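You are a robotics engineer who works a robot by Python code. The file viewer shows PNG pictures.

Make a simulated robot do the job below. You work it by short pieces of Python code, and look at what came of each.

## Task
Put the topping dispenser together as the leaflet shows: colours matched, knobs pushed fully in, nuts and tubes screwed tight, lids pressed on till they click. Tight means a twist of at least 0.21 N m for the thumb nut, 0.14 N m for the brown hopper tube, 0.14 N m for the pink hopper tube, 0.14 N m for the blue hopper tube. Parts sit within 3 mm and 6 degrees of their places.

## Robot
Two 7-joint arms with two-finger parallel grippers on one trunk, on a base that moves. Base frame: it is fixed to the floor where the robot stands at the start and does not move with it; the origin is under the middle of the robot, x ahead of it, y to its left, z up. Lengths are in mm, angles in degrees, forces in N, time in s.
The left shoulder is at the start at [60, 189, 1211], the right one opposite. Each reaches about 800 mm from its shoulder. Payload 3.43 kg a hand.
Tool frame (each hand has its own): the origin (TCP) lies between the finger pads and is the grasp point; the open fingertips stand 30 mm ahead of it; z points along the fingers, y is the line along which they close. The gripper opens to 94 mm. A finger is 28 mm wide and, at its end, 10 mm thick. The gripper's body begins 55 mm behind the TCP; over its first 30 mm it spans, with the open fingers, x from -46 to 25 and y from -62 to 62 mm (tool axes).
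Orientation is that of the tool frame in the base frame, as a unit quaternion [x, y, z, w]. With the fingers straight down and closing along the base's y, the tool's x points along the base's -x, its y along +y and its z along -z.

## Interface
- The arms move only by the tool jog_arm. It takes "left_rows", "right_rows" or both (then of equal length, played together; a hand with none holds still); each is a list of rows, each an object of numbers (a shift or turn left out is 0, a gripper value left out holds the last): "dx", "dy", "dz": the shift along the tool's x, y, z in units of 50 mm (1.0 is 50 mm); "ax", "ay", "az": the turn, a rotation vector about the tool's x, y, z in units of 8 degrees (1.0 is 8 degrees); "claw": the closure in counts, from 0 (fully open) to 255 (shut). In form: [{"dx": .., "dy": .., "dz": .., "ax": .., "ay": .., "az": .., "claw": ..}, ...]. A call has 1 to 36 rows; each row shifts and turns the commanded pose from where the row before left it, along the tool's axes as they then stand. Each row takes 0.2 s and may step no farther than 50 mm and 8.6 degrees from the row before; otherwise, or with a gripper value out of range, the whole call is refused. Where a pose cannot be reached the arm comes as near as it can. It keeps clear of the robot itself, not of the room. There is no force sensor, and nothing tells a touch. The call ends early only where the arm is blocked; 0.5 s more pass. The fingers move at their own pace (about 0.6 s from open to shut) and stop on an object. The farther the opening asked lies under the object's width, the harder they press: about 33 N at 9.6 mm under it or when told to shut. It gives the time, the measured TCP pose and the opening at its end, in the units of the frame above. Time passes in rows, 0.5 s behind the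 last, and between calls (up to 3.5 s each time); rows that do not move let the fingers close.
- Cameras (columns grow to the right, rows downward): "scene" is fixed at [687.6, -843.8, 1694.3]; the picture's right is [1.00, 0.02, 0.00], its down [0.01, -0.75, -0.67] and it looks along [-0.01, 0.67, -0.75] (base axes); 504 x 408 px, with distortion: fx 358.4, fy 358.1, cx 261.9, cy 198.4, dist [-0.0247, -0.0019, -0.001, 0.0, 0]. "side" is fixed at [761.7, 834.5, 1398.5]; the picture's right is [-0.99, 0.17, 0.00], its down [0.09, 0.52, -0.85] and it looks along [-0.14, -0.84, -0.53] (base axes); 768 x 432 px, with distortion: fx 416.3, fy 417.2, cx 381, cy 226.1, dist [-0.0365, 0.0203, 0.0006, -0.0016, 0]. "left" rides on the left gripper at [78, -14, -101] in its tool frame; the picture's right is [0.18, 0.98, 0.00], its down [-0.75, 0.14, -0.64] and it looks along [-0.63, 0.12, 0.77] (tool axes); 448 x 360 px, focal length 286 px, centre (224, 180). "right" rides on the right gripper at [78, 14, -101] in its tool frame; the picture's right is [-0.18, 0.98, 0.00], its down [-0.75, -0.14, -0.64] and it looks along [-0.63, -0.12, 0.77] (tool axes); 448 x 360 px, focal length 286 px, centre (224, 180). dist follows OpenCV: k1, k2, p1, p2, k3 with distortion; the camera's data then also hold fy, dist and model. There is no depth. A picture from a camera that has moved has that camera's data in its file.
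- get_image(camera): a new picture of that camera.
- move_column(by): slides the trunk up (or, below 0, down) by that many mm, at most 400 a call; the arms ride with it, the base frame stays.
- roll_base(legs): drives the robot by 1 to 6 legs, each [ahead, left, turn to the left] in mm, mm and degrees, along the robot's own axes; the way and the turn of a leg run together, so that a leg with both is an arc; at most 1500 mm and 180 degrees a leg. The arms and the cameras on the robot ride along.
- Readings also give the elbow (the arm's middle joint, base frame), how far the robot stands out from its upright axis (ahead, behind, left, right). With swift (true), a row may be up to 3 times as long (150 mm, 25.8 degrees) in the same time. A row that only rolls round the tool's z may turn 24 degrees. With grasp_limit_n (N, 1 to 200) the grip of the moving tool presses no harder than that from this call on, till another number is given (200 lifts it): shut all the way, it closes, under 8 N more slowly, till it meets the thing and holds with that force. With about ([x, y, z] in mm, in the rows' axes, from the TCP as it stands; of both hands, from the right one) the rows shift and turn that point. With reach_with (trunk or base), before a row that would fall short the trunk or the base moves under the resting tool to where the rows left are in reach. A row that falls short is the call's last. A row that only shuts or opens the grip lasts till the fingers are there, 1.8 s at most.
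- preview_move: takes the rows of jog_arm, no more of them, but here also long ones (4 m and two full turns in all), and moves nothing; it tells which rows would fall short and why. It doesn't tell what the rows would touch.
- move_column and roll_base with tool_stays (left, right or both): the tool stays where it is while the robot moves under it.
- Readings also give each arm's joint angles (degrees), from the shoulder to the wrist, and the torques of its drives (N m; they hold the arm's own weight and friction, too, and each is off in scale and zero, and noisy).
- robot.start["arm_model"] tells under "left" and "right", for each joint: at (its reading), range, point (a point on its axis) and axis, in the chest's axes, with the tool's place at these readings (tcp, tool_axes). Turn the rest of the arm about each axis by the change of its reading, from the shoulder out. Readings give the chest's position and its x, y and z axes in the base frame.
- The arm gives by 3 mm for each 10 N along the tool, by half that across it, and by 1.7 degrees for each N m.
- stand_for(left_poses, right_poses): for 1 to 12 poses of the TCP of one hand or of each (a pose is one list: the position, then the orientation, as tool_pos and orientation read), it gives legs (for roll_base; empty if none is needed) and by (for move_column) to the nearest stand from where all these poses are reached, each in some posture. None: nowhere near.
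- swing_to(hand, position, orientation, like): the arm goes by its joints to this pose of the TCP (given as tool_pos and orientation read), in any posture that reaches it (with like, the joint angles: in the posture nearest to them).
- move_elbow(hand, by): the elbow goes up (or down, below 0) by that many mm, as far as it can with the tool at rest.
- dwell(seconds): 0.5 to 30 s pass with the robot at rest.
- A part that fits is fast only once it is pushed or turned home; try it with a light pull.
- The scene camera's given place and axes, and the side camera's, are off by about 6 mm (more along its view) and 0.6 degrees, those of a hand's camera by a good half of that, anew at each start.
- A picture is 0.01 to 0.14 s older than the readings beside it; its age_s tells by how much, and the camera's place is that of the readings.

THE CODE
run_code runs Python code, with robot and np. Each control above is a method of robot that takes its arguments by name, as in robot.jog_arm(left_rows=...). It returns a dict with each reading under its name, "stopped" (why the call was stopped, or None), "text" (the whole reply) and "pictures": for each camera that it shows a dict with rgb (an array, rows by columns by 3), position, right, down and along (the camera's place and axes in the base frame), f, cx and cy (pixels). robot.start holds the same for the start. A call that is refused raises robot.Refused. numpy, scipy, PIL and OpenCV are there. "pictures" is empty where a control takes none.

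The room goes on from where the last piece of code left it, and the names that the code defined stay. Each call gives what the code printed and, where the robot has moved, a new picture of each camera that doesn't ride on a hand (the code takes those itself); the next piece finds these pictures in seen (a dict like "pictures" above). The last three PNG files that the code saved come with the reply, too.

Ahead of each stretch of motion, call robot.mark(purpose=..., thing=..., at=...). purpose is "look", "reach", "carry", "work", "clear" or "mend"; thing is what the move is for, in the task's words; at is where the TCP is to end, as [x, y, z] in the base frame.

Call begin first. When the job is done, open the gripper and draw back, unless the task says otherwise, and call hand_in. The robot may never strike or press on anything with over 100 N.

Request:
begin()

```text
The code runs in /workdir/runs/start0.
time: 0.0
left_tool_pos: [419.0, 261.3, 1173.6]
left_orientation: [0.0, 1.0, 0.0, -0.001]
left_gripper_width: 94.0
left_joint angles: [11.2, 17.9, -2.6, 109.7, 0.0, 55.0, -11.2]
left_joint torques: [-0.06, -10.78, -8.06, -4.49, 0.07, -0.05, -0.04]
left_elbow: [182.2, 210.6, 1507.4]
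right_tool_pos: [328.5, -122.5, 1161.5]
right_orientation: [0.0, 1.0, 0.0, -0.001]
right_gripper_width: 93.9
right_joint angles: [-14.0, -0.6, 7.4, 125.4, 0.0, 47.7, 14.0]
right_joint torques: [-0.45, -5.78, -6.38, -4.0, 0.19, 0.07, 0.04]
right_elbow: [111.8, -176.7, 1521.6]
trunk travel left (down, up): [-783.0, 207.0]
robot x, y, heading: [-4.1, 0.2, 0.0]
stands out: [466.0, 230.0, 322.0, 268.0]
chest position: [0.8, 0.2, 1210.5]
chest axes: [[1.0, 0.0, -0.001], [0.0, 1.0, -0.0003], [0.001, 0.0003, 1.0]]
at 0 s; pictures: scene, side
```

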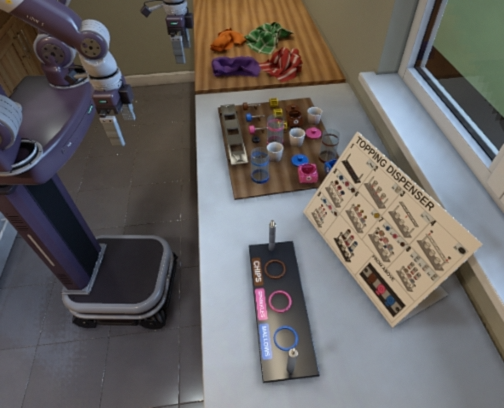

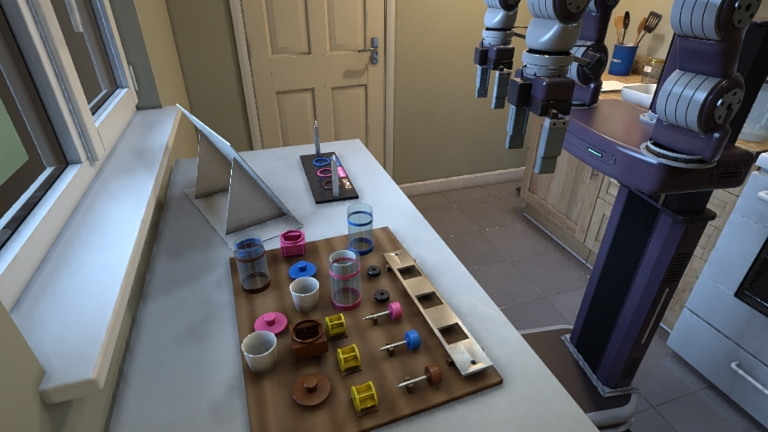

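```python
import cv2, json
from PIL import Image
print(robot.start.keys())
print(robot.start['text'] if 'text' in robot.start else '')
print(json.dumps(robot.start['arm_model'], default=lambda o: o.tolist() if hasattr(o,'tolist') else str(o)))
def save(name, rgb, s=1, crop=None):
    im = rgb
    if crop is not None:
        x0,y0,x1,y1 = crop
        im = im[y0:y1,x0:x1]
    im = cv2.resize(im, None, fx=s, fy=s, interpolation=cv2.INTER_CUBIC)
    Image.fromarray(im).save(name)
P={}
for c in ['scene','side','left','right']:
    r = robot.get_image(camera=c)
    P[c]=r['pictures'][c]
    print(c, {k:v for k,v in P[c].items() if k!='rgb'})
save('a.png', P['scene']['rgb'], 5, (290,120,490,335))
save('b.png', P['left']['rgb'], 2)
save('c.png', P['right']['rgb'], 2)
```

```text
dict_keys(['stopped', 'text', 'time', 'left_tool_pos', 'left_orientation', 'left_gripper_width', 'left_joint angles', 'left_joint torques', 'left_elbow', 'right_tool_pos', 'right_orientation', 'right_gripper_width', 'right_joint angles', 'right_joint torques', 'right_elbow', 'trunk travel left (down, up)', 'robot x, y, heading', 'stands out', 'chest position', 'chest axes', 'pictures', 'arm_model'])
time: 0.0
left_tool_pos: [419.0, 261.3, 1173.6]
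left_orientation: [0.0, 1.0, 0.0, -0.001]
left_gripper_width: 94.0
left_joint angles: [11.2, 17.9, -2.6, 109.7, 0.0, 55.0, -11.2]
left_joint torques: [-0.06, -10.78, -8.06, -4.49, 0.07, -0.05, -0.04]
left_elbow: [182.2, 210.6, 1507.4]
right_tool_pos: [328.5, -122.5, 1161.5]
right_orientation: [0.0, 1.0, 0.0, -0.001]
right_gripper_width: 93.9
right_joint angles: [-14.0, -0.6, 7.4, 125.4, 0.0, 47.7, 14.0]
right_joint torques: [-0.45, -5.78, -6.38, -4.0, 0.19, 0.07, 0.04]
right_elbow: [111.8, -176.7, 1521.6]
trunk travel left (down, up): [-783.0, 207.0]
robot x, y, heading: [-4.1, 0.2, 0.0]
stands out: [466.0, 230.0, 322.0, 268.0]
chest position: [0.8, 0.2, 1210.5]
chest axes: [[1.0, 0.0, -0.001], [0.0, 1.0, -0.0003], [0.001, 0.0003, 1.0]]
{"left": {"at": [11.17, 17.95, -2.63, 109.66, 0.0, 55.01, -11.18], "range": [[-129.0, 129.0], [-18.0, 155.0], [-26.0, 95.0], [2.0, 147.0], [-164.0, 164.0], [-115.0, 55.0], [-172.0, 172.0]], "point": [[58.8, 188.5, -99.5], [58.7, 188.4, 0.5], [106.6, 197.9, 151.6], [180.4, 212.4, 295.7], [269.5, 230.0, 274.6], [417.4, 259.3, 169.3], [417.5, 259.3, 99.3]], "axis": [[-0.001, -0.0003, 1.0], [-0.1938, 0.981, 0.0001], [-0.1938, 0.981, 0.0001], [-0.1938, 0.981, 0.0001], [-0.8045, -0.159, 0.5723], [-0.1937, 0.9811, 0.0002], [-0.0013, -0.0004, 1.0]], "slides": [false, false, false, false, false, false, false], "tcp": [417.7, 259.3, -35.7], "tool_axes": [[-1.0, 0.0001, -0.0013], [0.0001, 1.0, 0.0004], [0.0013, 0.0004, -1.0]]}, "right": {"at": [-14.03, -0.56, 7.41, 125.43, 0.0, 47.73, 14.02], "range": [[-129.0, 129.0], [-18.0, 155.0], [-26.0, 95.0], [2.0, 147.0], [-164.0, 164.0], [-115.0, 55.0], [-172.0, 172.0]], "point": [[58.8, -189.2, -99.6], [58.7, -189.2, 0.4], [57.1, -189.7, 159.2], [108.7, -176.8, 312.7], [193.5, -155.6, 280.2], [325.6, -122.6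, 156.6], [325.7, -122.5, 86.6]], "axis": [[0.001, 0.0003, -1.0], [-0.2424, 0.9702, 0.0001], [-0.2424, 0.9702, 0.0001], [-0.2424, 0.9702, 0.0001], [0.7185, 0.1796, -0.6719], [-0.2424, 0.9702, 0.0], [0.0009, 0.0003, -1.0]], "slides": [false, false, false, false, false, false, false], "tcp": [325.8, -122.5, -48.4], "tool_axes": [[-1.0, -0.0001, -0.0009], [-0.0001, 1.0, 0.0003], [0.0009, 0.0003, -1.0]]}}
scene {'position': array([ 687.6, -843.8, 1694.3]), 'right': array([0.9998, 0.0199, 0.    ]), 'down': array([ 0.0148, -0.7456, -0.6662]), 'along': array([-0.0132,  0.666 , -0.7458]), 'f': 358.4, 'cx': 261.9, 'cy': 198.4, 'fy': 358.1, 'dist': array([-0.0247, -0.0019, -0.001 ,  0.    ,  0.    ]), 'model': 'radial', 'age_s': 0.111}
side {'position': array([ 761.7,  834.5, 1398.5]), 'right': array([-0.986 ,  0.1669,  0.    ]), 'down': array([ 0.0878,  0.5186, -0.8505]), 'along': array([-0.1419, -0.8385, -0.526 ]), 'f': 416.3, 'cx': 381.0, 'cy': 226.1, 'fy': 417.2, 'dist': array([-0.0365,  0.0203,  0.0006, -0.0016,  0.    ]), 'model': 'radial', 'age_s': 0.106}
left {'position': array([ 342.6,  247. , 1275.4]), 'right': array([-1.842e-01,  9.829e-01, -6.000e-04]), 'down': array([0.7552, 0.1418, 0.64  ]), 'along': array([ 0.6292,  0.1174, -0.7684]), 'f': 285.7, 'cx': 224.0, 'cy': 180.0, 'age_s': 0.028}
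right {'position': array([ 251.5, -106. , 1263.2]), 'right': array([ 1.843e-01,  9.828e-01, -5.000e-04]), 'down': array([ 0.7555, -0.1413,  0.6396]), 'along': array([ 0.6286, -0.1183, -0.7687]), 'f': 285.7, 'cx': 224.0, 'cy': 180.0, 'age_s': 0.051}
at 0 s; pictures: a.png, b.png, c.png
```

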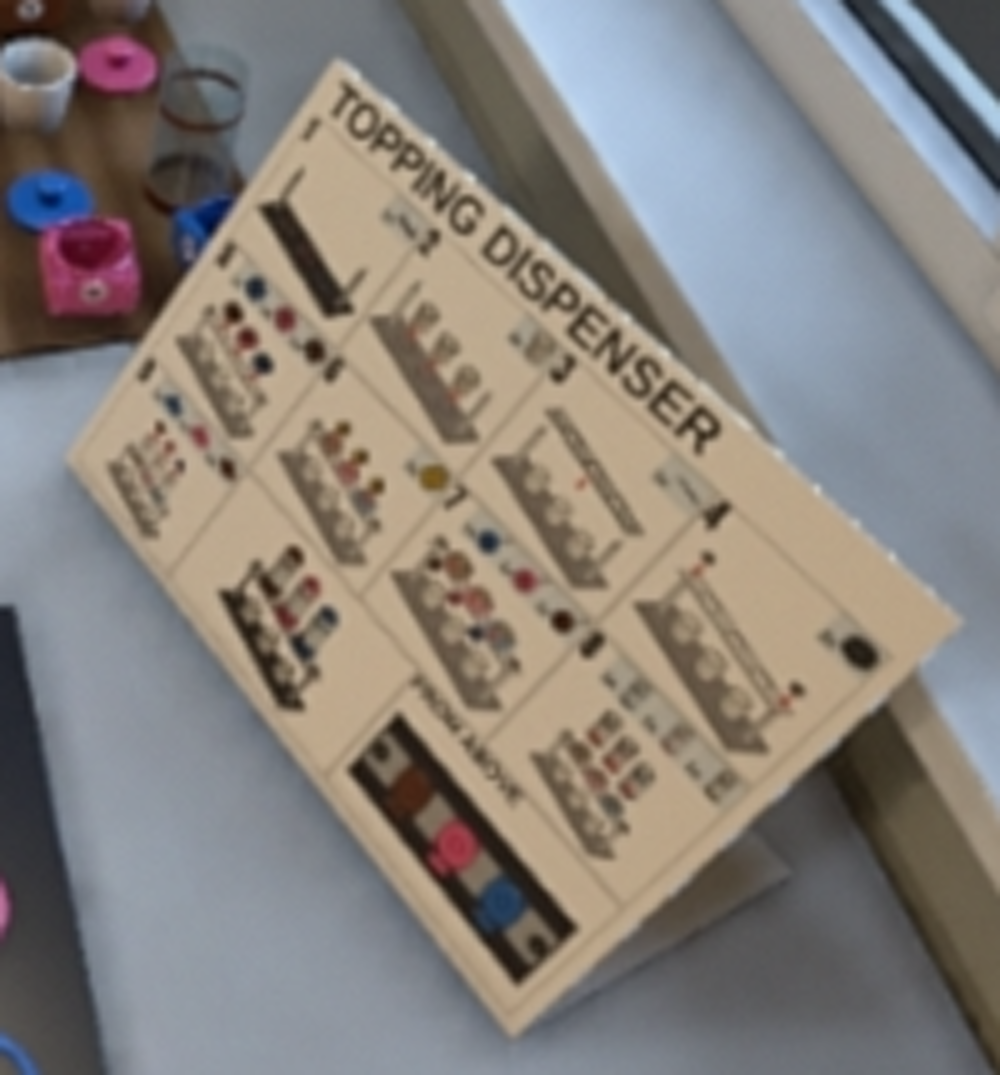

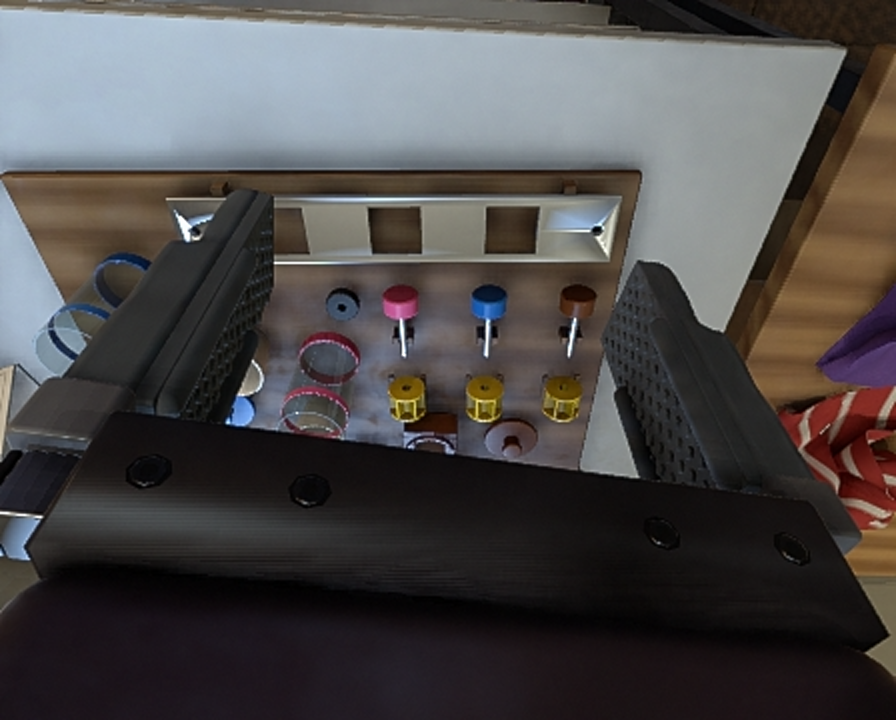

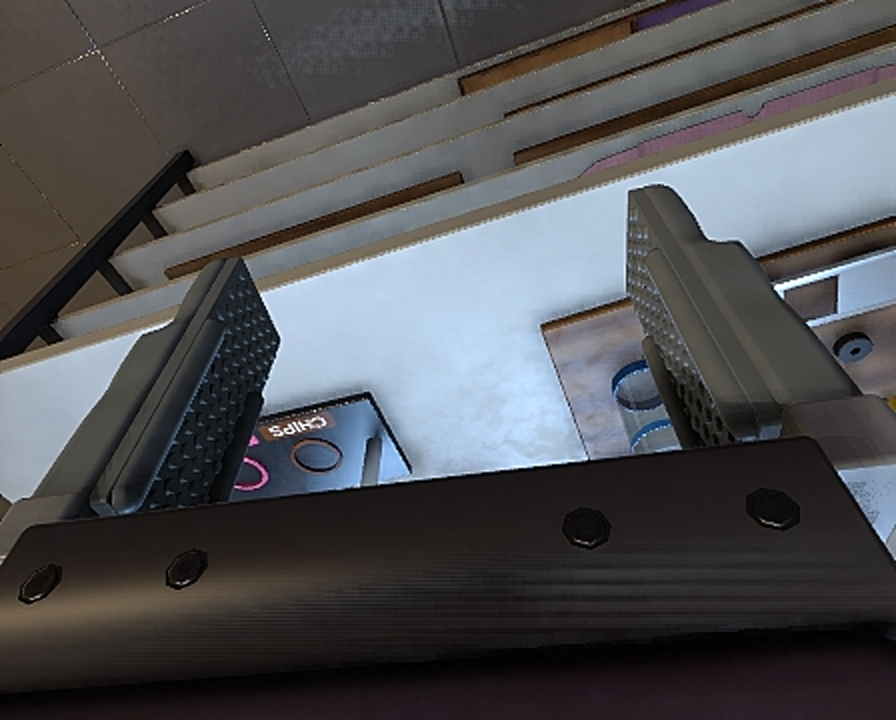

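```python
save('a.png', P['side']['rgb'], 4, (220,190,520,432))
save('b.png', P['scene']['rgb'], 7, (205,85,355,210))
save('c.png', P['scene']['rgb'], 6, (225,205,345,395))
```

```text
at 0 s; pictures: a.png, b.png, c.png
```

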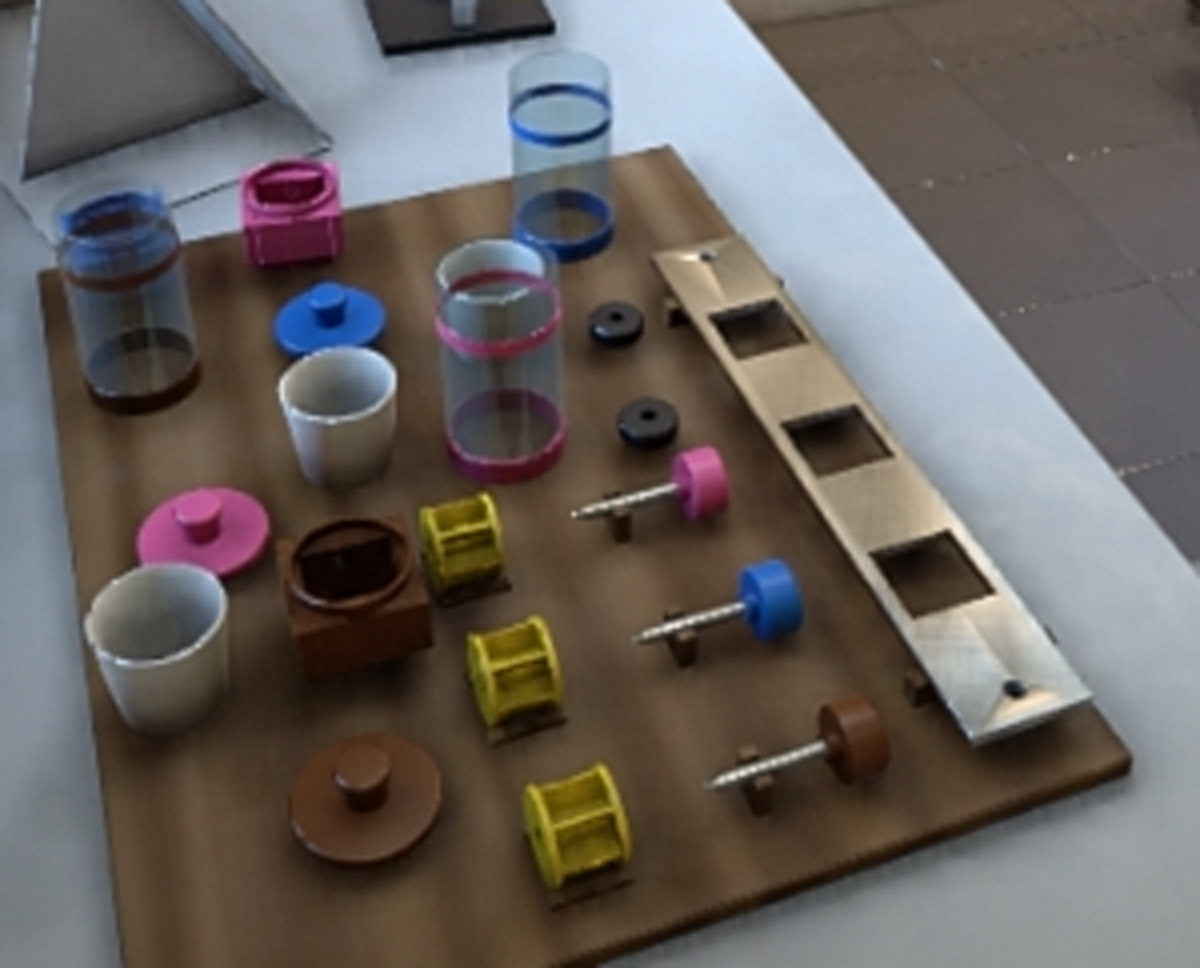

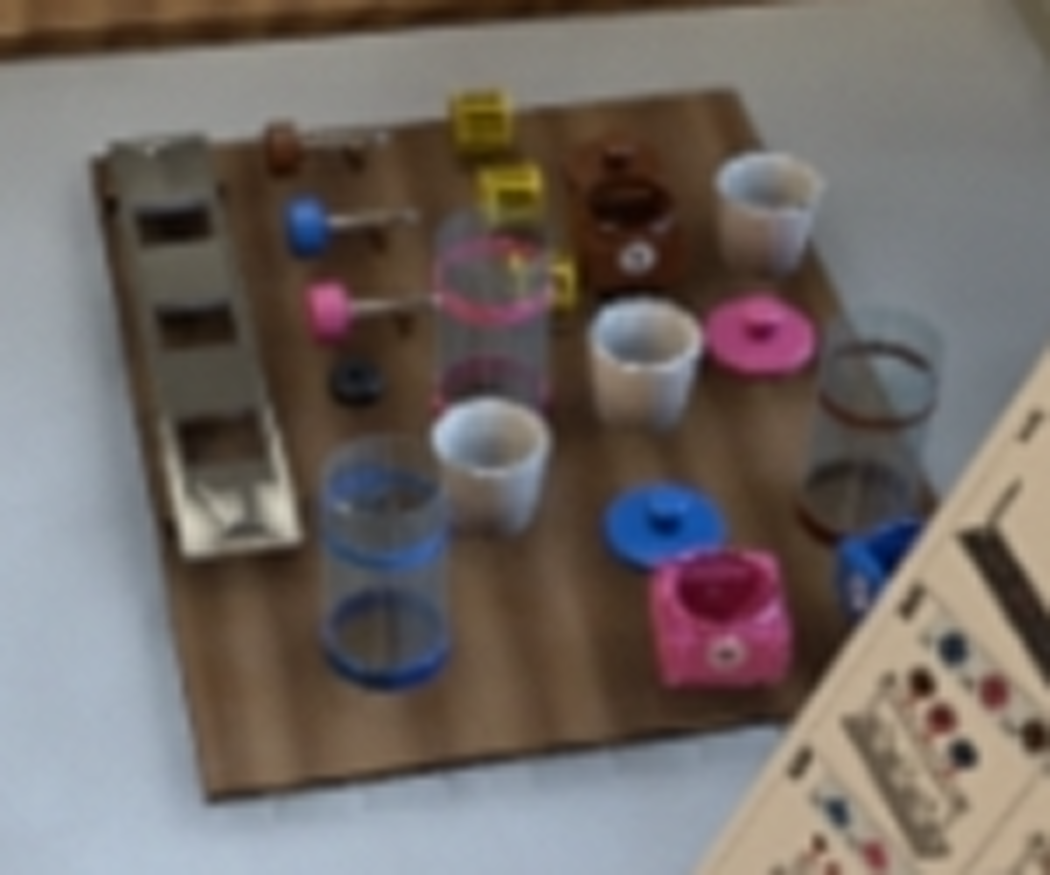

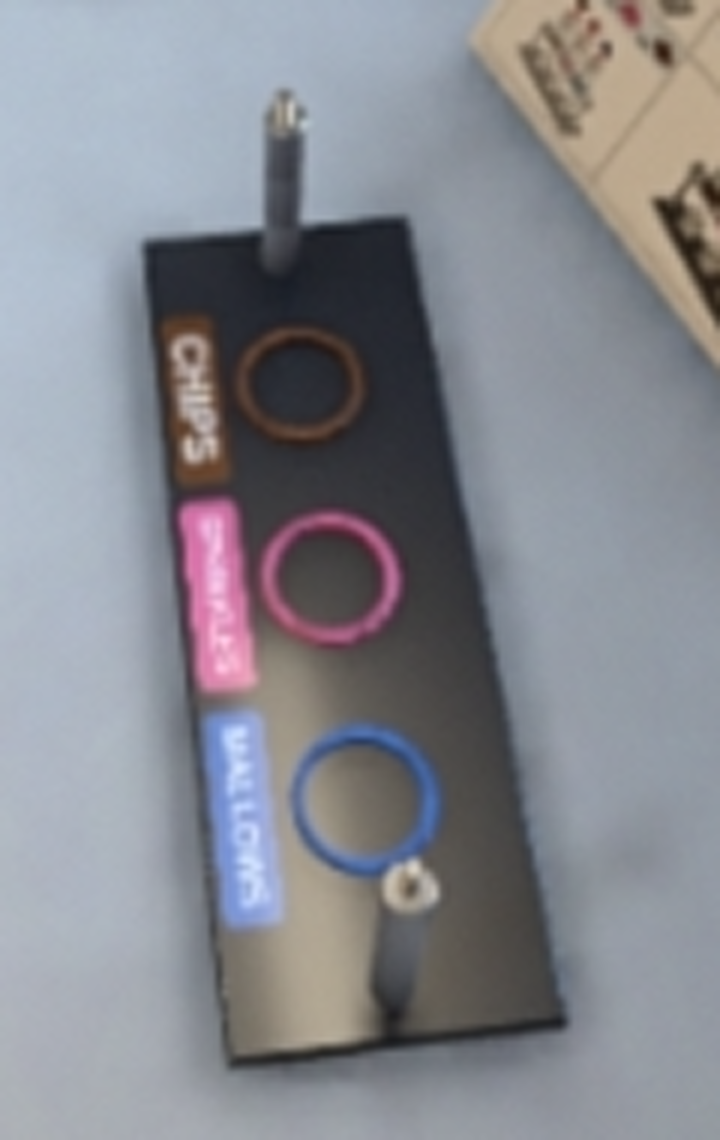

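```python
from scipy.spatial.transform import Rotation as Rot
from scipy.optimize import least_squares
np.set_printoptions(precision=1, suppress=True, linewidth=160)
def camK(c):
    K=np.array([[c['f'],0,c['cx']],[0,c.get('fy',c['f']),c['cy']],[0,0,1.]])
    d=np.array(c.get('dist',np.zeros(5)),float)
    R=np.stack([c['right'],c['down'],c['along']]).astype(float)
    return K,d,R,np.array(c['position'],float)
def ray(c,uv):
    K,d,R,p=camK(c)
    n=cv2.undistortPoints(np.array(uv,float).reshape(1,1,2),K,d).ravel()
    v=R.T@np.array([n[0],n[1],1.]); return p,v/np.linalg.norm(v)
def proj(c,X):
    K,d,R,p=camK(c)
    X=np.atleast_2d(np.array(X,float)); Y=(X-p)@R.T
    uv,_=cv2.projectPoints(Y.reshape(-1,1,3),np.zeros(3),np.zeros(3),K,d)
    return uv.reshape(-1,2)
def onz(c,uv,z):
    p,v=ray(c,uv); return p+v*(z-p[2])/v[2]
def tri(*obs):
    A=np.zeros((3,3));b=np.zeros(3)
    for c,uv in obs:
        p,v=ray(c,uv); M=np.eye(3)-np.outer(v,v); A+=M;b+=M@p
    X=np.linalg.solve(A,b)
    return X,[float(np.round(np.linalg.norm(proj(c,X)[0]-np.array(uv)),1)) for c,uv in obs]
def cr(u,v,s,x0,y0): return ((u+.5)/s-.5+x0,(v+.5)/s-.5+y0)
src=np.float32([cr(337,57,5,290,120),cr(962,622,5,290,120),cr(513,1037,5,290,120),cr(67,460,5,290,120)])
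H=cv2.getPerspectiveTransform(src,np.float32([[0,0],[1400,0],[1400,1000],[0,1000]]))
ims=[robot.get_image(camera='scene')['pictures']['scene']['rgb'].astype(np.float32) for i in range(8)]
print(np.std(ims,axis=0).mean())
av=np.mean(ims,axis=0).astype(np.uint8)
w=cv2.warpPerspective(av,H,(1400,1000),flags=cv2.INTER_LANCZOS4)
Image.fromarray(w).save('a.png')
S,D=P['scene'],P['side']
sc=lambda u,v:cr(u,v,7,205,85); sd=lambda u,v:cr(u,v,4,220,190)
pairs={'tray near-right':(sc(208,795),sd(668,147)),'tray near-left':(sc(92,160),sd(1130,757)),'nut2':(sc(356,377),sd(648,415)),'pinkknob':(sc(327,310),sd(701,483)),'blueknob':(sc(306,226),sd(772,599)),'brownknob':(sc(283,147),sd(853,738)),'bluelidtop':(sc(667,508),sd(329,293)),'pinklidtop':(sc(762,318),sd(197,509)),'cup2top':(sc(645,338),sd(338,386)),'cup3top':(sc(768,187),sd(157,614)),'cup1top':(sc(491,437),sd(490,272)),'wheel3':(sc(481,118),sd(578,826)),'wheel2':(sc(511,194),sd(515,670)),'pinkhous':(sc(720,580),sd(291,184))}
for k,(a,b) in pairs.items(): print(k,tri((S,a),(D,b)))
save('b.png', P['side']['rgb'], 6, (270,105,390,215))
```

```text
0.6907909
tray near-right (array([588.1, -72.2, 828.1]), [1.7, 2.0])
tray near-left (array([484.5, 429.2, 831.2]), [1.7, 4.3])
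nut2 (array([648.6, 208.7, 848.9]), [1.6, 3.0])
pinkknob (array([631.7, 262.9, 851.1]), [1.8, 3.5])
blueknob (array([616. , 339.4, 851.3]), [1.5, 3.4])
brownknob (array([600. , 416.4, 851.5]), [1.7, 4.3])
bluelidtop (array([805.3,  96.7, 860.2]), [1.2, 1.9])
pinklidtop (array([865.2, 252.3, 859.8]), [1.4, 2.8])
cup2top (array([798.6, 203.3, 882.8]), [1.5, 2.7])
cup3top (array([872.6, 337.8, 884.7]), [1.4, 3.2])
cup1top (array([718.5, 122.1, 882.4]), [1.6, 2.6])
wheel3 (array([715. , 442.6, 857. ]), [1.4, 3.9])
wheel2 (array([731.4, 365.6, 857.5]), [1.3, 3.1])
pinkhous (array([824.1,  20.8, 883.2]), [1.2, 1.7])
at 0 s; pictures: a.png, b.png
```

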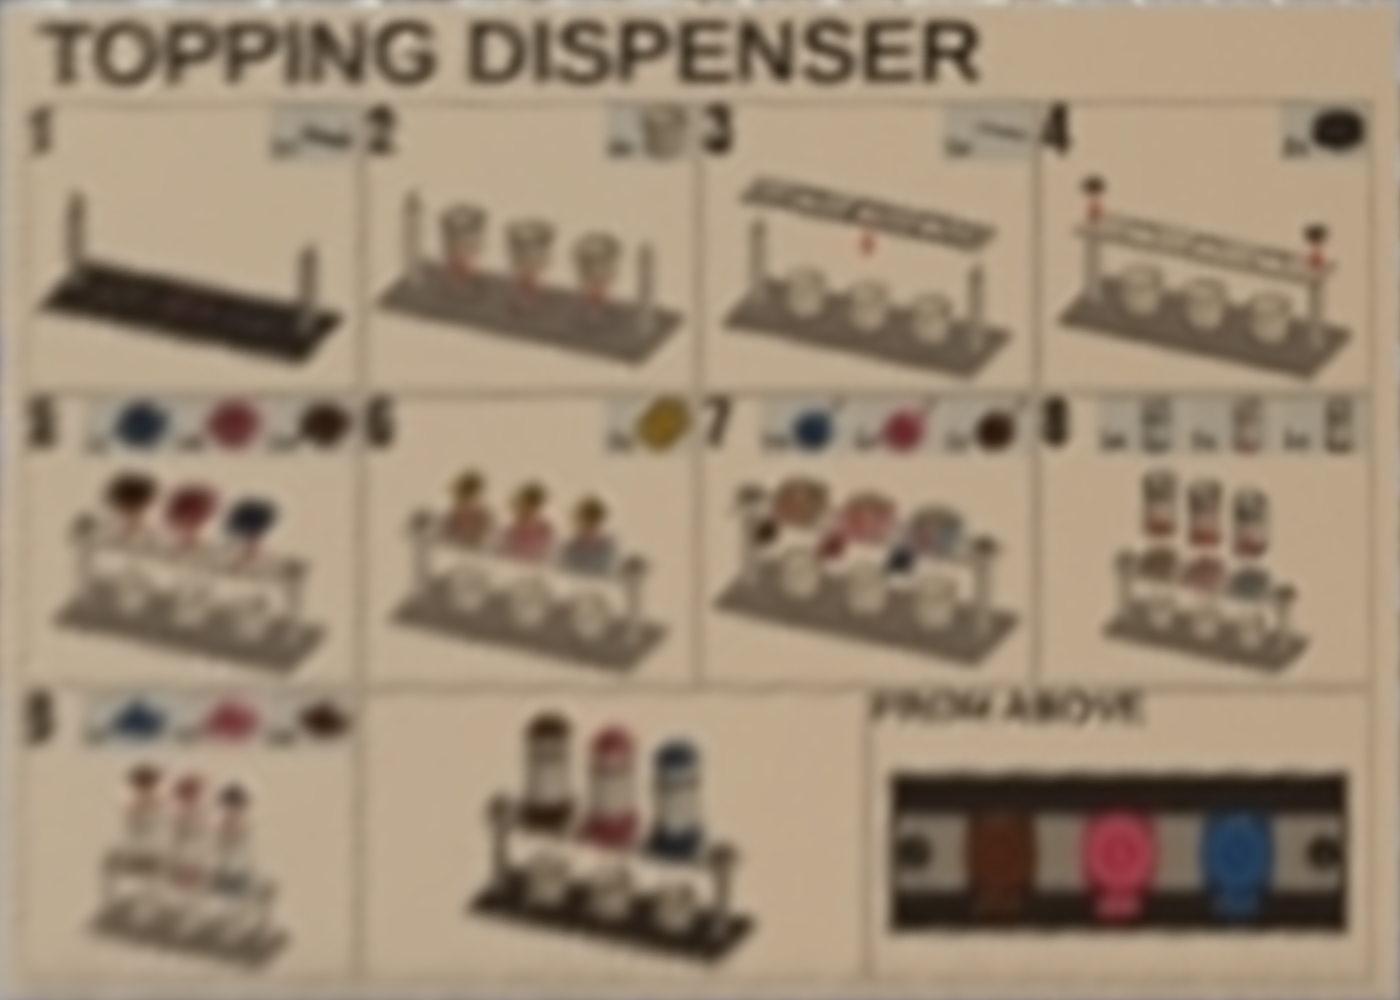

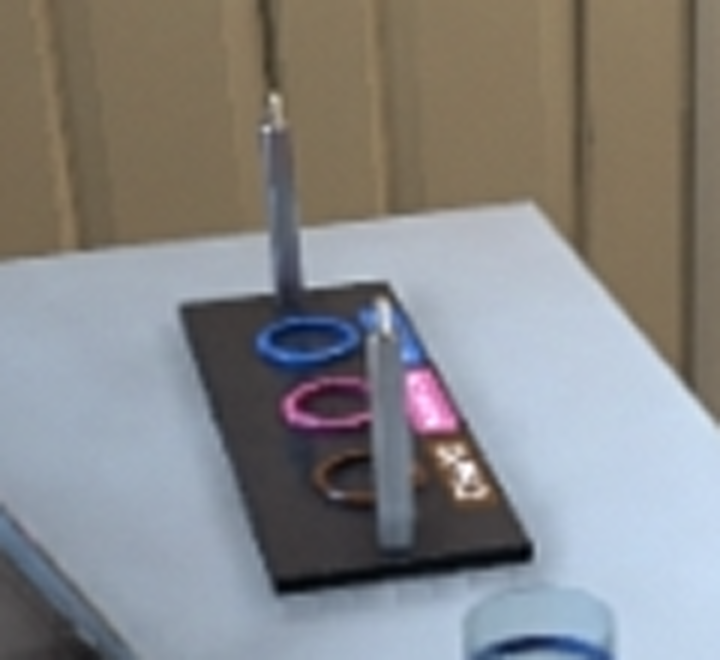

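```python
sc2=lambda u,v:cr(u,v,6,225,205); sd2=lambda u,v:cr(u,v,6,270,105)
pairs2={'postL top':(sc2(285,92),sd2(383,298)),'postR top':(sc2(413,862),sd2(275,93)),'postL sh':(sc2(285,122),sd2(385,335)),'postR sh':(sc2(410,888),sd2(276,128)),
'brown ring':(sc2(301,383),sd2(368,477)),'pink ring':(sc2(331,577),sd2(336,404)),'blue ring':(sc2(366,799),sd2(308,340)),
'c near-left':(sc2(144,243),sd2(532,543)),'c far-left':(sc2(407,219),sd2(277,579)),'c far-right':(sc2(566,1018),sd2(180,305)),'c near-right':(sc2(229,1060),sd2(388,283))}
for k,(a,b) in pairs2.items(): print(k,tri((S,a),(D,b)))
L=P['left']; Rr=P['right']
l2=lambda u,v:cr(u,v,2,0,0)
trip={'tray near-left':(sc(92,160),sd(1130,757),l2(640,172)),'tray near-right':(sc(208,795),sd(668,147),l2(3,174)),'nut2':(sc(356,377),sd(648,415),l2(342,304)),'pinkknob':(sc(327,310),sd(701,483),l2(400,302)),'blueknob':(sc(306,226),sd(772,599),l2(489,302)),'brownknob':(sc(283,147),sd(853,738),l2(578,302)),'wheel3':(sc(481,118),sd(578,826),l2(562,399)),'wheel2':(sc(511,194),sd(515,670),l2(484,399))}
for k,(a,b,c) in trip.items(): print(k,tri((S,a),(D,b),(L,c)), tri((D,b),(L,c)), tri((S,a),(L,c)))
save('a.png', L['rgb'], 6, (130,85,330,240))
save('b.png', D['rgb'], 3, (130,80,400,300))
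```

```text
postL top (array([ 706.5, -262.4,  959.2]), [1.5, 1.4])
postR top (array([ 747.7, -589.5,  956.8]), [0.8, 0.5])
postL sh (array([ 706.8, -264.1,  940. ]), [1.4, 1.3])
postR sh (array([ 748.4, -591. ,  935.7]), [1.0, 0.6])
brown ring (array([ 716.6, -332.8,  834.2]), [1.5, 1.3])
pink ring (array([ 728.5, -427.4,  833.6]), [1.3, 1.0])
blue ring (array([ 740.5, -522.1,  832.3]), [1.0, 0.7])
c near-left (array([ 641.4, -254.8,  830. ]), [1.4, 1.4])
c far-left (array([ 767.7, -237.5,  829.9]), [1.0, 1.0])
c far-right (array([ 814.1, -601.9,  826.8]), [0.9, 0.5])
c near-right (array([ 687.6, -618.9,  825.9]), [1.2, 0.7])
tray near-left (array([485.3, 428.7, 831.7]), [1.9, 3.9, 1.1]) (array([489.3, 428.9, 827.8]), [1.0, 1.1]) (array([481.4, 423. , 840.4]), [0.6, 1.8])
tray near-right (array([586.9, -72.5, 827.1]), [1.4, 2.4, 1.6]) (array([590.3, -79.7, 820. ]), [1.0, 1.7]) (array([583. , -71.1, 828.5]), [0.1, 0.2])
nut2 (array([647.6, 207.1, 847.9]), [1.5, 3.3, 1.3]) (array([651.9, 204. , 841.9]), [1.2, 1.3]) (array([642.7, 206.4, 851.7]), [0.0, 0.1])
pinkknob (array([631.6, 259.7, 851. ]), [1.9, 3.6, 1.5]) (array([636.6, 256.8, 844.1]), [0.3, 0.3]) (array([626. , 256.4, 857.9]), [0.2, 0.4])
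blueknob (array([616.2, 337. , 851.2]), [1.7, 3.3, 1.3]) (array([620.5, 335.6, 846. ]), [0.3, 0.3]) (array([611.3, 332.9, 858.1]), [0.2, 0.5])
brownknob (array([600.6, 414.4, 851.6]), [1.9, 4.0, 1.3]) (array([605.3, 414. , 846.8]), [0.4, 0.4]) (array([595. , 408.1, 860.2]), [0.4, 0.9])
wheel3 (array([715.2, 438.1, 855.8]), [1.8, 4.1, 2.2]) (array([720.4, 436.5, 849.1]), [0.2, 0.1]) (array([708.4, 430.3, 864.3]), [0.3, 0.5])
wheel2 (array([731. , 360.6, 856. ]), [1.7, 3.7, 2.3]) (array([736.1, 357.7, 848.5]), [0.0, 0.0]) (array([724.8, 355. , 863.2]), [0.5, 0.9])
at 0 s; pictures: a.png, b.png
```

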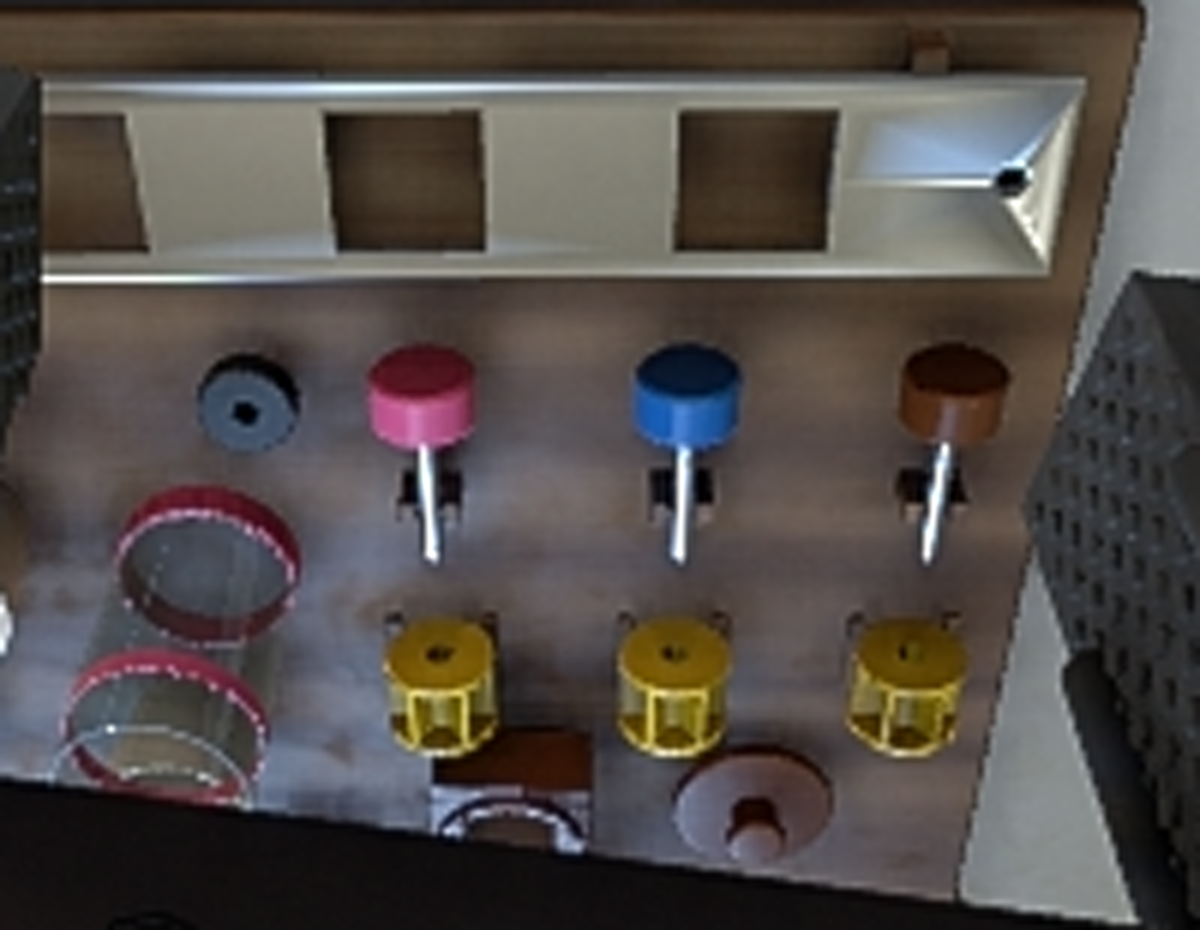

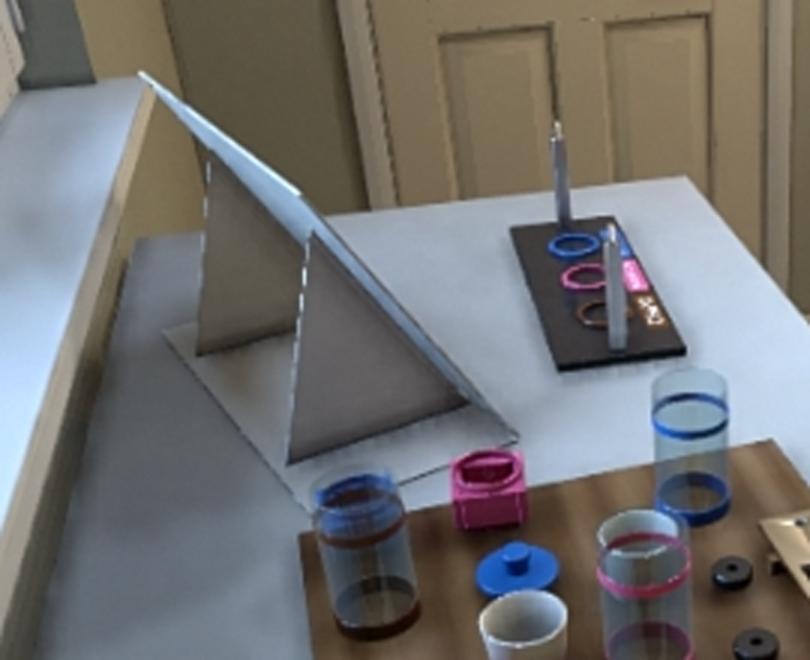

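```python
for uv in [(195,96),(197,200),(200,300),(204,400)]: print('edge',onz(S,uv,820))
for uv in [(358,139),(420,215),(500,320),(590,428)]: print('edge side',onz(D,uv,820))
for uv in [l2(0,5),l2(400,24),l2(845,45)]: print('edge L',onz(L,uv,820))
for uv in [l2(0,372),l2(400,255),l2(890,112)]: print('edge R',onz(Rr,uv,820))
for uv in [(168,240),(174,270),(168,305),(160,315)]: print('base',onz(S,uv,250), onz(S,uv,150))
print('leaflet', tri((S,cr(337,57,5,290,120)),(D,cr(300,195,3,130,80))), tri((S,cr(962,622,5,290,120)),(D,cr(140,73,3,130,80))), tri((S,cr(67,460,5,290,120)),(D,cr(517,440,3,130,80))), onz(S,cr(513,1037,5,290,120),825))
AM=robot.start['arm_model']
def fk_chest(h,q):
    m=AM[h]; T=np.eye(4); pts=[]
    for i in range(7):
        a=np.array(m['axis'][i],float); a/=np.linalg.norm(a); p=np.array(m['point'][i],float)
        pts.append(T[:3,:3]@p+T[:3,3])
        R=cv2.Rodrigues(a*np.radians(q[i]-m['at'][i]))[0]
        Ti=np.eye(4); Ti[:3,:3]=R; Ti[:3,3]=p-R@p
        T=T@Ti
    R0=np.array(m['tool_axes'],float).T
    return T[:3,:3]@np.array(m['tcp'])+T[:3,3], T[:3,:3]@R0, np.array(pts)
print(fk_chest('right',[0,90,0,0,0,0,0]))
print(fk_chest('right',[0,90,0,35,0,55,0]))
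save('a.png', S['rgb'], 3, (0,60,260,408))
save('b.png', D['rgb'], 3, (460,0,768,432))
```

```text
edge [365.4 536.2 820. ]
edge [460.7 -74.3 820. ]
edge [ 517.3 -423.   820. ]
edge [ 557.1 -658.4  820. ]
edge side [ 585.9 -754.6  820. ]
edge side [ 489.7 -127.1  820. ]
edge side [435.1 292.3 820. ]
edge side [392.6 528.5 820. ]
edge L [461.3 -42.9 820. ]
edge L [422.2 227.3 820. ]
edge L [376.8 539.7 820. ]
edge R [ 544.3 -629.6  820. ]
edge R [ 488.1 -193.8  820. ]
edge R [438.7 191.3 820. ]
base [207.  162.8 250. ] [173.7 232.5 150. ]
base [266.9  -3.8 250. ] [237.8  54.4 150. ]
base [ 272.1 -175.   250. ] [ 243.3 -128.7  150. ]
base [ 246.9 -220.4  250. ] [ 216.4 -177.3  150. ]
leaflet (array([ 935.9,  -42.7, 1083.1]), [0.7, 0.9]) (array([1135.7, -414.7, 1080. ]), [0.8, 0.6]) (array([ 807.3, -117.7,  821.7]), [1.3, 1.5]) [1003.2 -488.6  825. ]
(array([ 851.7, -189.3,    1.2]), array([[ 0.,  0.,  1.],
       [ 0.,  1., -0.],
       [-1.,  0.,  0.]]), array([[  58.8, -189.2,  -99.6],
       [  58.7, -189.2,    0.4],
       [ 217.5, -189.3,    0.5],
       [ 376.3, -189.3,  -34. ],
       [ 462.8, -189.3,    0.8],
       [ 646.7, -189.3,    0.9],
       [ 716.7, -189.2,    1. ]]))
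(array([ 618.1, -189.1, -365.5]), array([[-1.,  0.,  0.],
       [ 0.,  1.,  0.],
       [-0.,  0., -1.]]), array([[  58.8, -189.2,  -99.6],
       [  58.7, -189.2,    0.4],
       [ 217.5, -189.3,    0.5],
       [ 376.3, -189.3,  -34. ],
       [ 467.1, -189.2,  -55.2],
       [ 617.8, -189.2, -160.5],
       [ 617.9, -189.1, -230.5]]))
at 0 s; pictures: a.png, b.png
```

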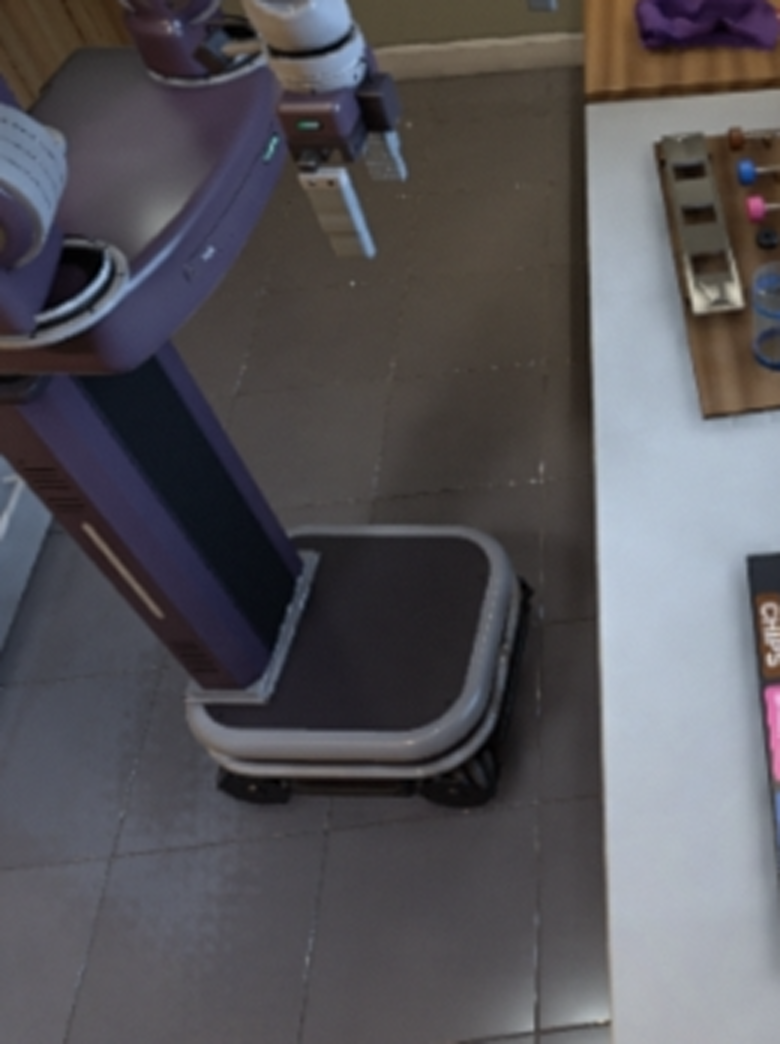

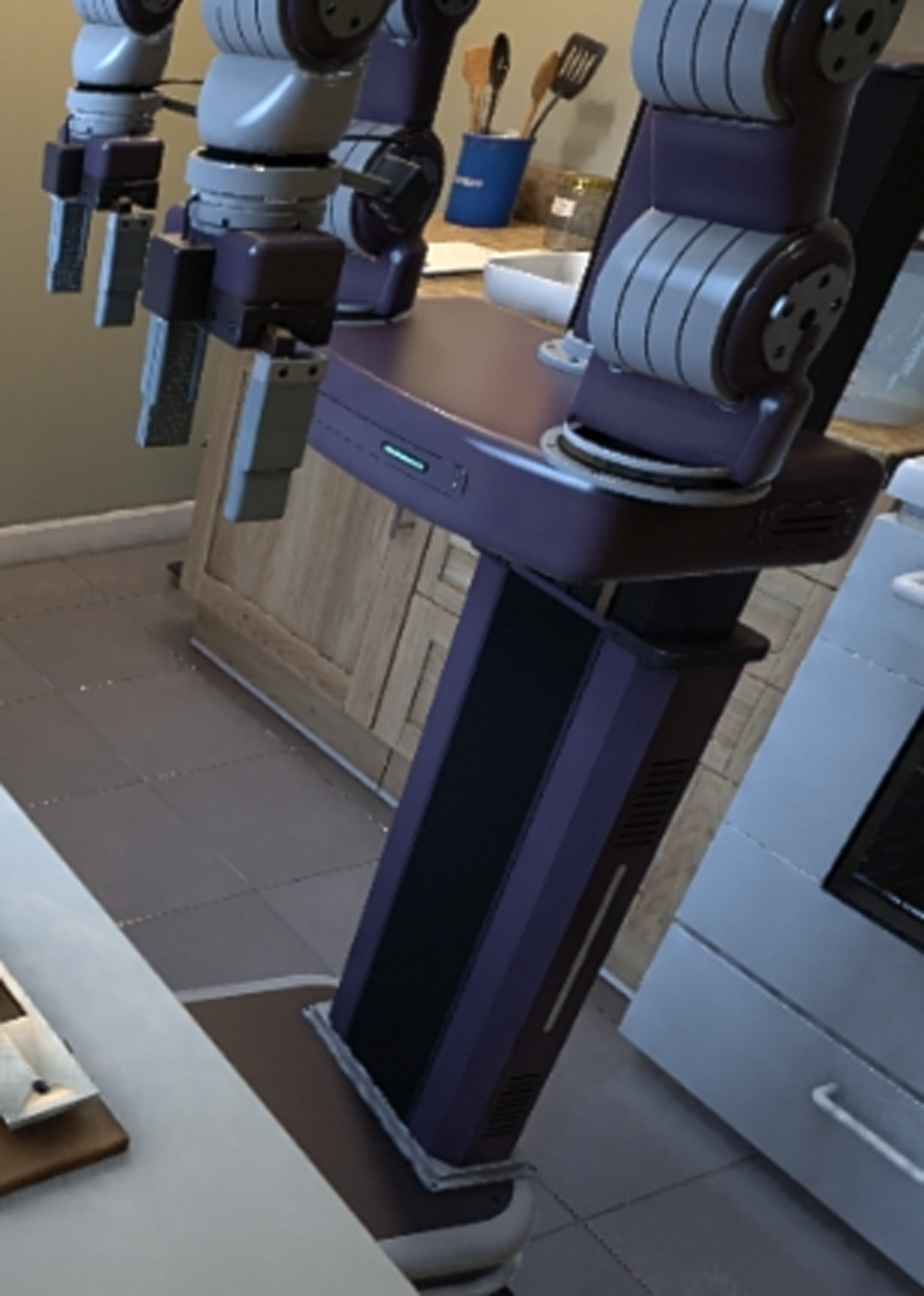

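```python
TH=np.radians(9.1); U=np.array([np.cos(TH),np.sin(TH),0]); V=np.array([-np.sin(TH),np.cos(TH),0]); Z=np.array([0,0,1.])
def uvz(X): X=np.array(X,float); return np.array([X@U,X@V,X[2]])
print('leg foot',uvz(onz(Rr,l2(187,155),0)),uvz(onz(Rr,l2(196,165),0)))
s3=lambda u,v:cr(u,v,3,0,60); d3=lambda u,v:cr(u,v,3,460,0)
for uv in [s3(275,800),s3(460,803)]: print('wheel bottom',onz(S,uv,0))
for z in (150,200,250,300):
    print(z,[onz(S,uv,z)[:2] for uv in [s3(350,780),s3(350,750),s3(400,527),s3(515,600),s3(490,700),s3(188,700)]], [onz(D,uv,z)[:2] for uv in [d3(250,985),d3(480,1270)]])
for uv in [d3(195,645),d3(390,800),d3(625,1000)]: print('cab foot',uvz(onz(D,uv,0)))
for uv in [d3(620,1025),d3(880,1240)]: print('stove',uvz(onz(D,uv,100)))
print('door',uvz(onz(D,(400,197),0)),uvz(onz(D,(520,178),0)), 'wall', uvz(onz(S,(130,85),0)))
print(robot.stand_for(left_poses=[[935,45,860,0,1,0,0]])['text'])
print(robot.stand_for(left_poses=[[872,338,880,0,1,0,0]])['text'])
print(robot.stand_for(left_poses=[[718,122,880,0,1,0,0],[716,-333,880,0,1,0,0]])['text'])
save('a.png', Rr['rgb'], 3, (0,0,448,200))
save('b.png', S['rgb'], 6, (50,220,200,340))
```

```text
leg foot [ 468.5 -845.1    0. ] [ 494.2 -839.9    0. ]
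wheel bottom [-151.3 -178.9    0. ]
wheel bottom [ 149.5 -175.3   -0. ]
150 [array([  25.3, -204.2]), array([  11.9, -157.3]), array([-18.5, 258.3]), array([213.6, 113.1]), array([208.3, -69.5]), array([-268.2,  -82.5])] [array([ -99.8, -261.4]), array([-141.1,  175.5])]
200 [array([  46.8, -224.9]), array([  33.8, -179.6]), array([  4.3, 222.6]), array([229. ,  82.1]), array([223.9, -94.6]), array([-237.2, -107.1])] [array([ -65.3, -217.5]), array([-104.9,  201.8])]
250 [array([  68.2, -245.6]), array([  55.7, -201.8]), array([ 27.2, 186.9]), array([244.3,  51.1]), array([ 239.4, -119.7]), array([-206.3, -131.8])] [array([ -30.8, -173.6]), array([-68.7, 228.2])]
300 [array([  89.7, -266.3]), array([  77.5, -224. ]), array([ 50.1, 151.2]), array([259.7,  20.2]), array([ 254.9, -144.7]), array([-175.3, -156.4])] [array([   3.7, -129.7]), array([-32.6, 254.6])]
cab foot [ -803.  -1266.7     0. ]
cab foot [-807.3 -662.5    0. ]
cab foot [-788.  -140.5    0. ]
stove [-621.   -47.4  100. ]
stove [-622.   297.1  100. ]
door [  -98.2 -1770.8     0. ] [-1113.8 -1769.1     0. ] wall [-220.2 2060.1    0. ]
legs: [[225.0, -150.0, 0.0], [0.0, 0.0, -60.0]]
by: -100.0
legs: [[150.0, 225.0, 0.0], [0.0, 0.0, -60.0]]
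by: -100.0
legs: [[225.0, -225.0, 0.0], [0.0, 0.0, -15.0]]
by: -100.0
at 0 s; pictures: scene, side, a.png, b.png
```

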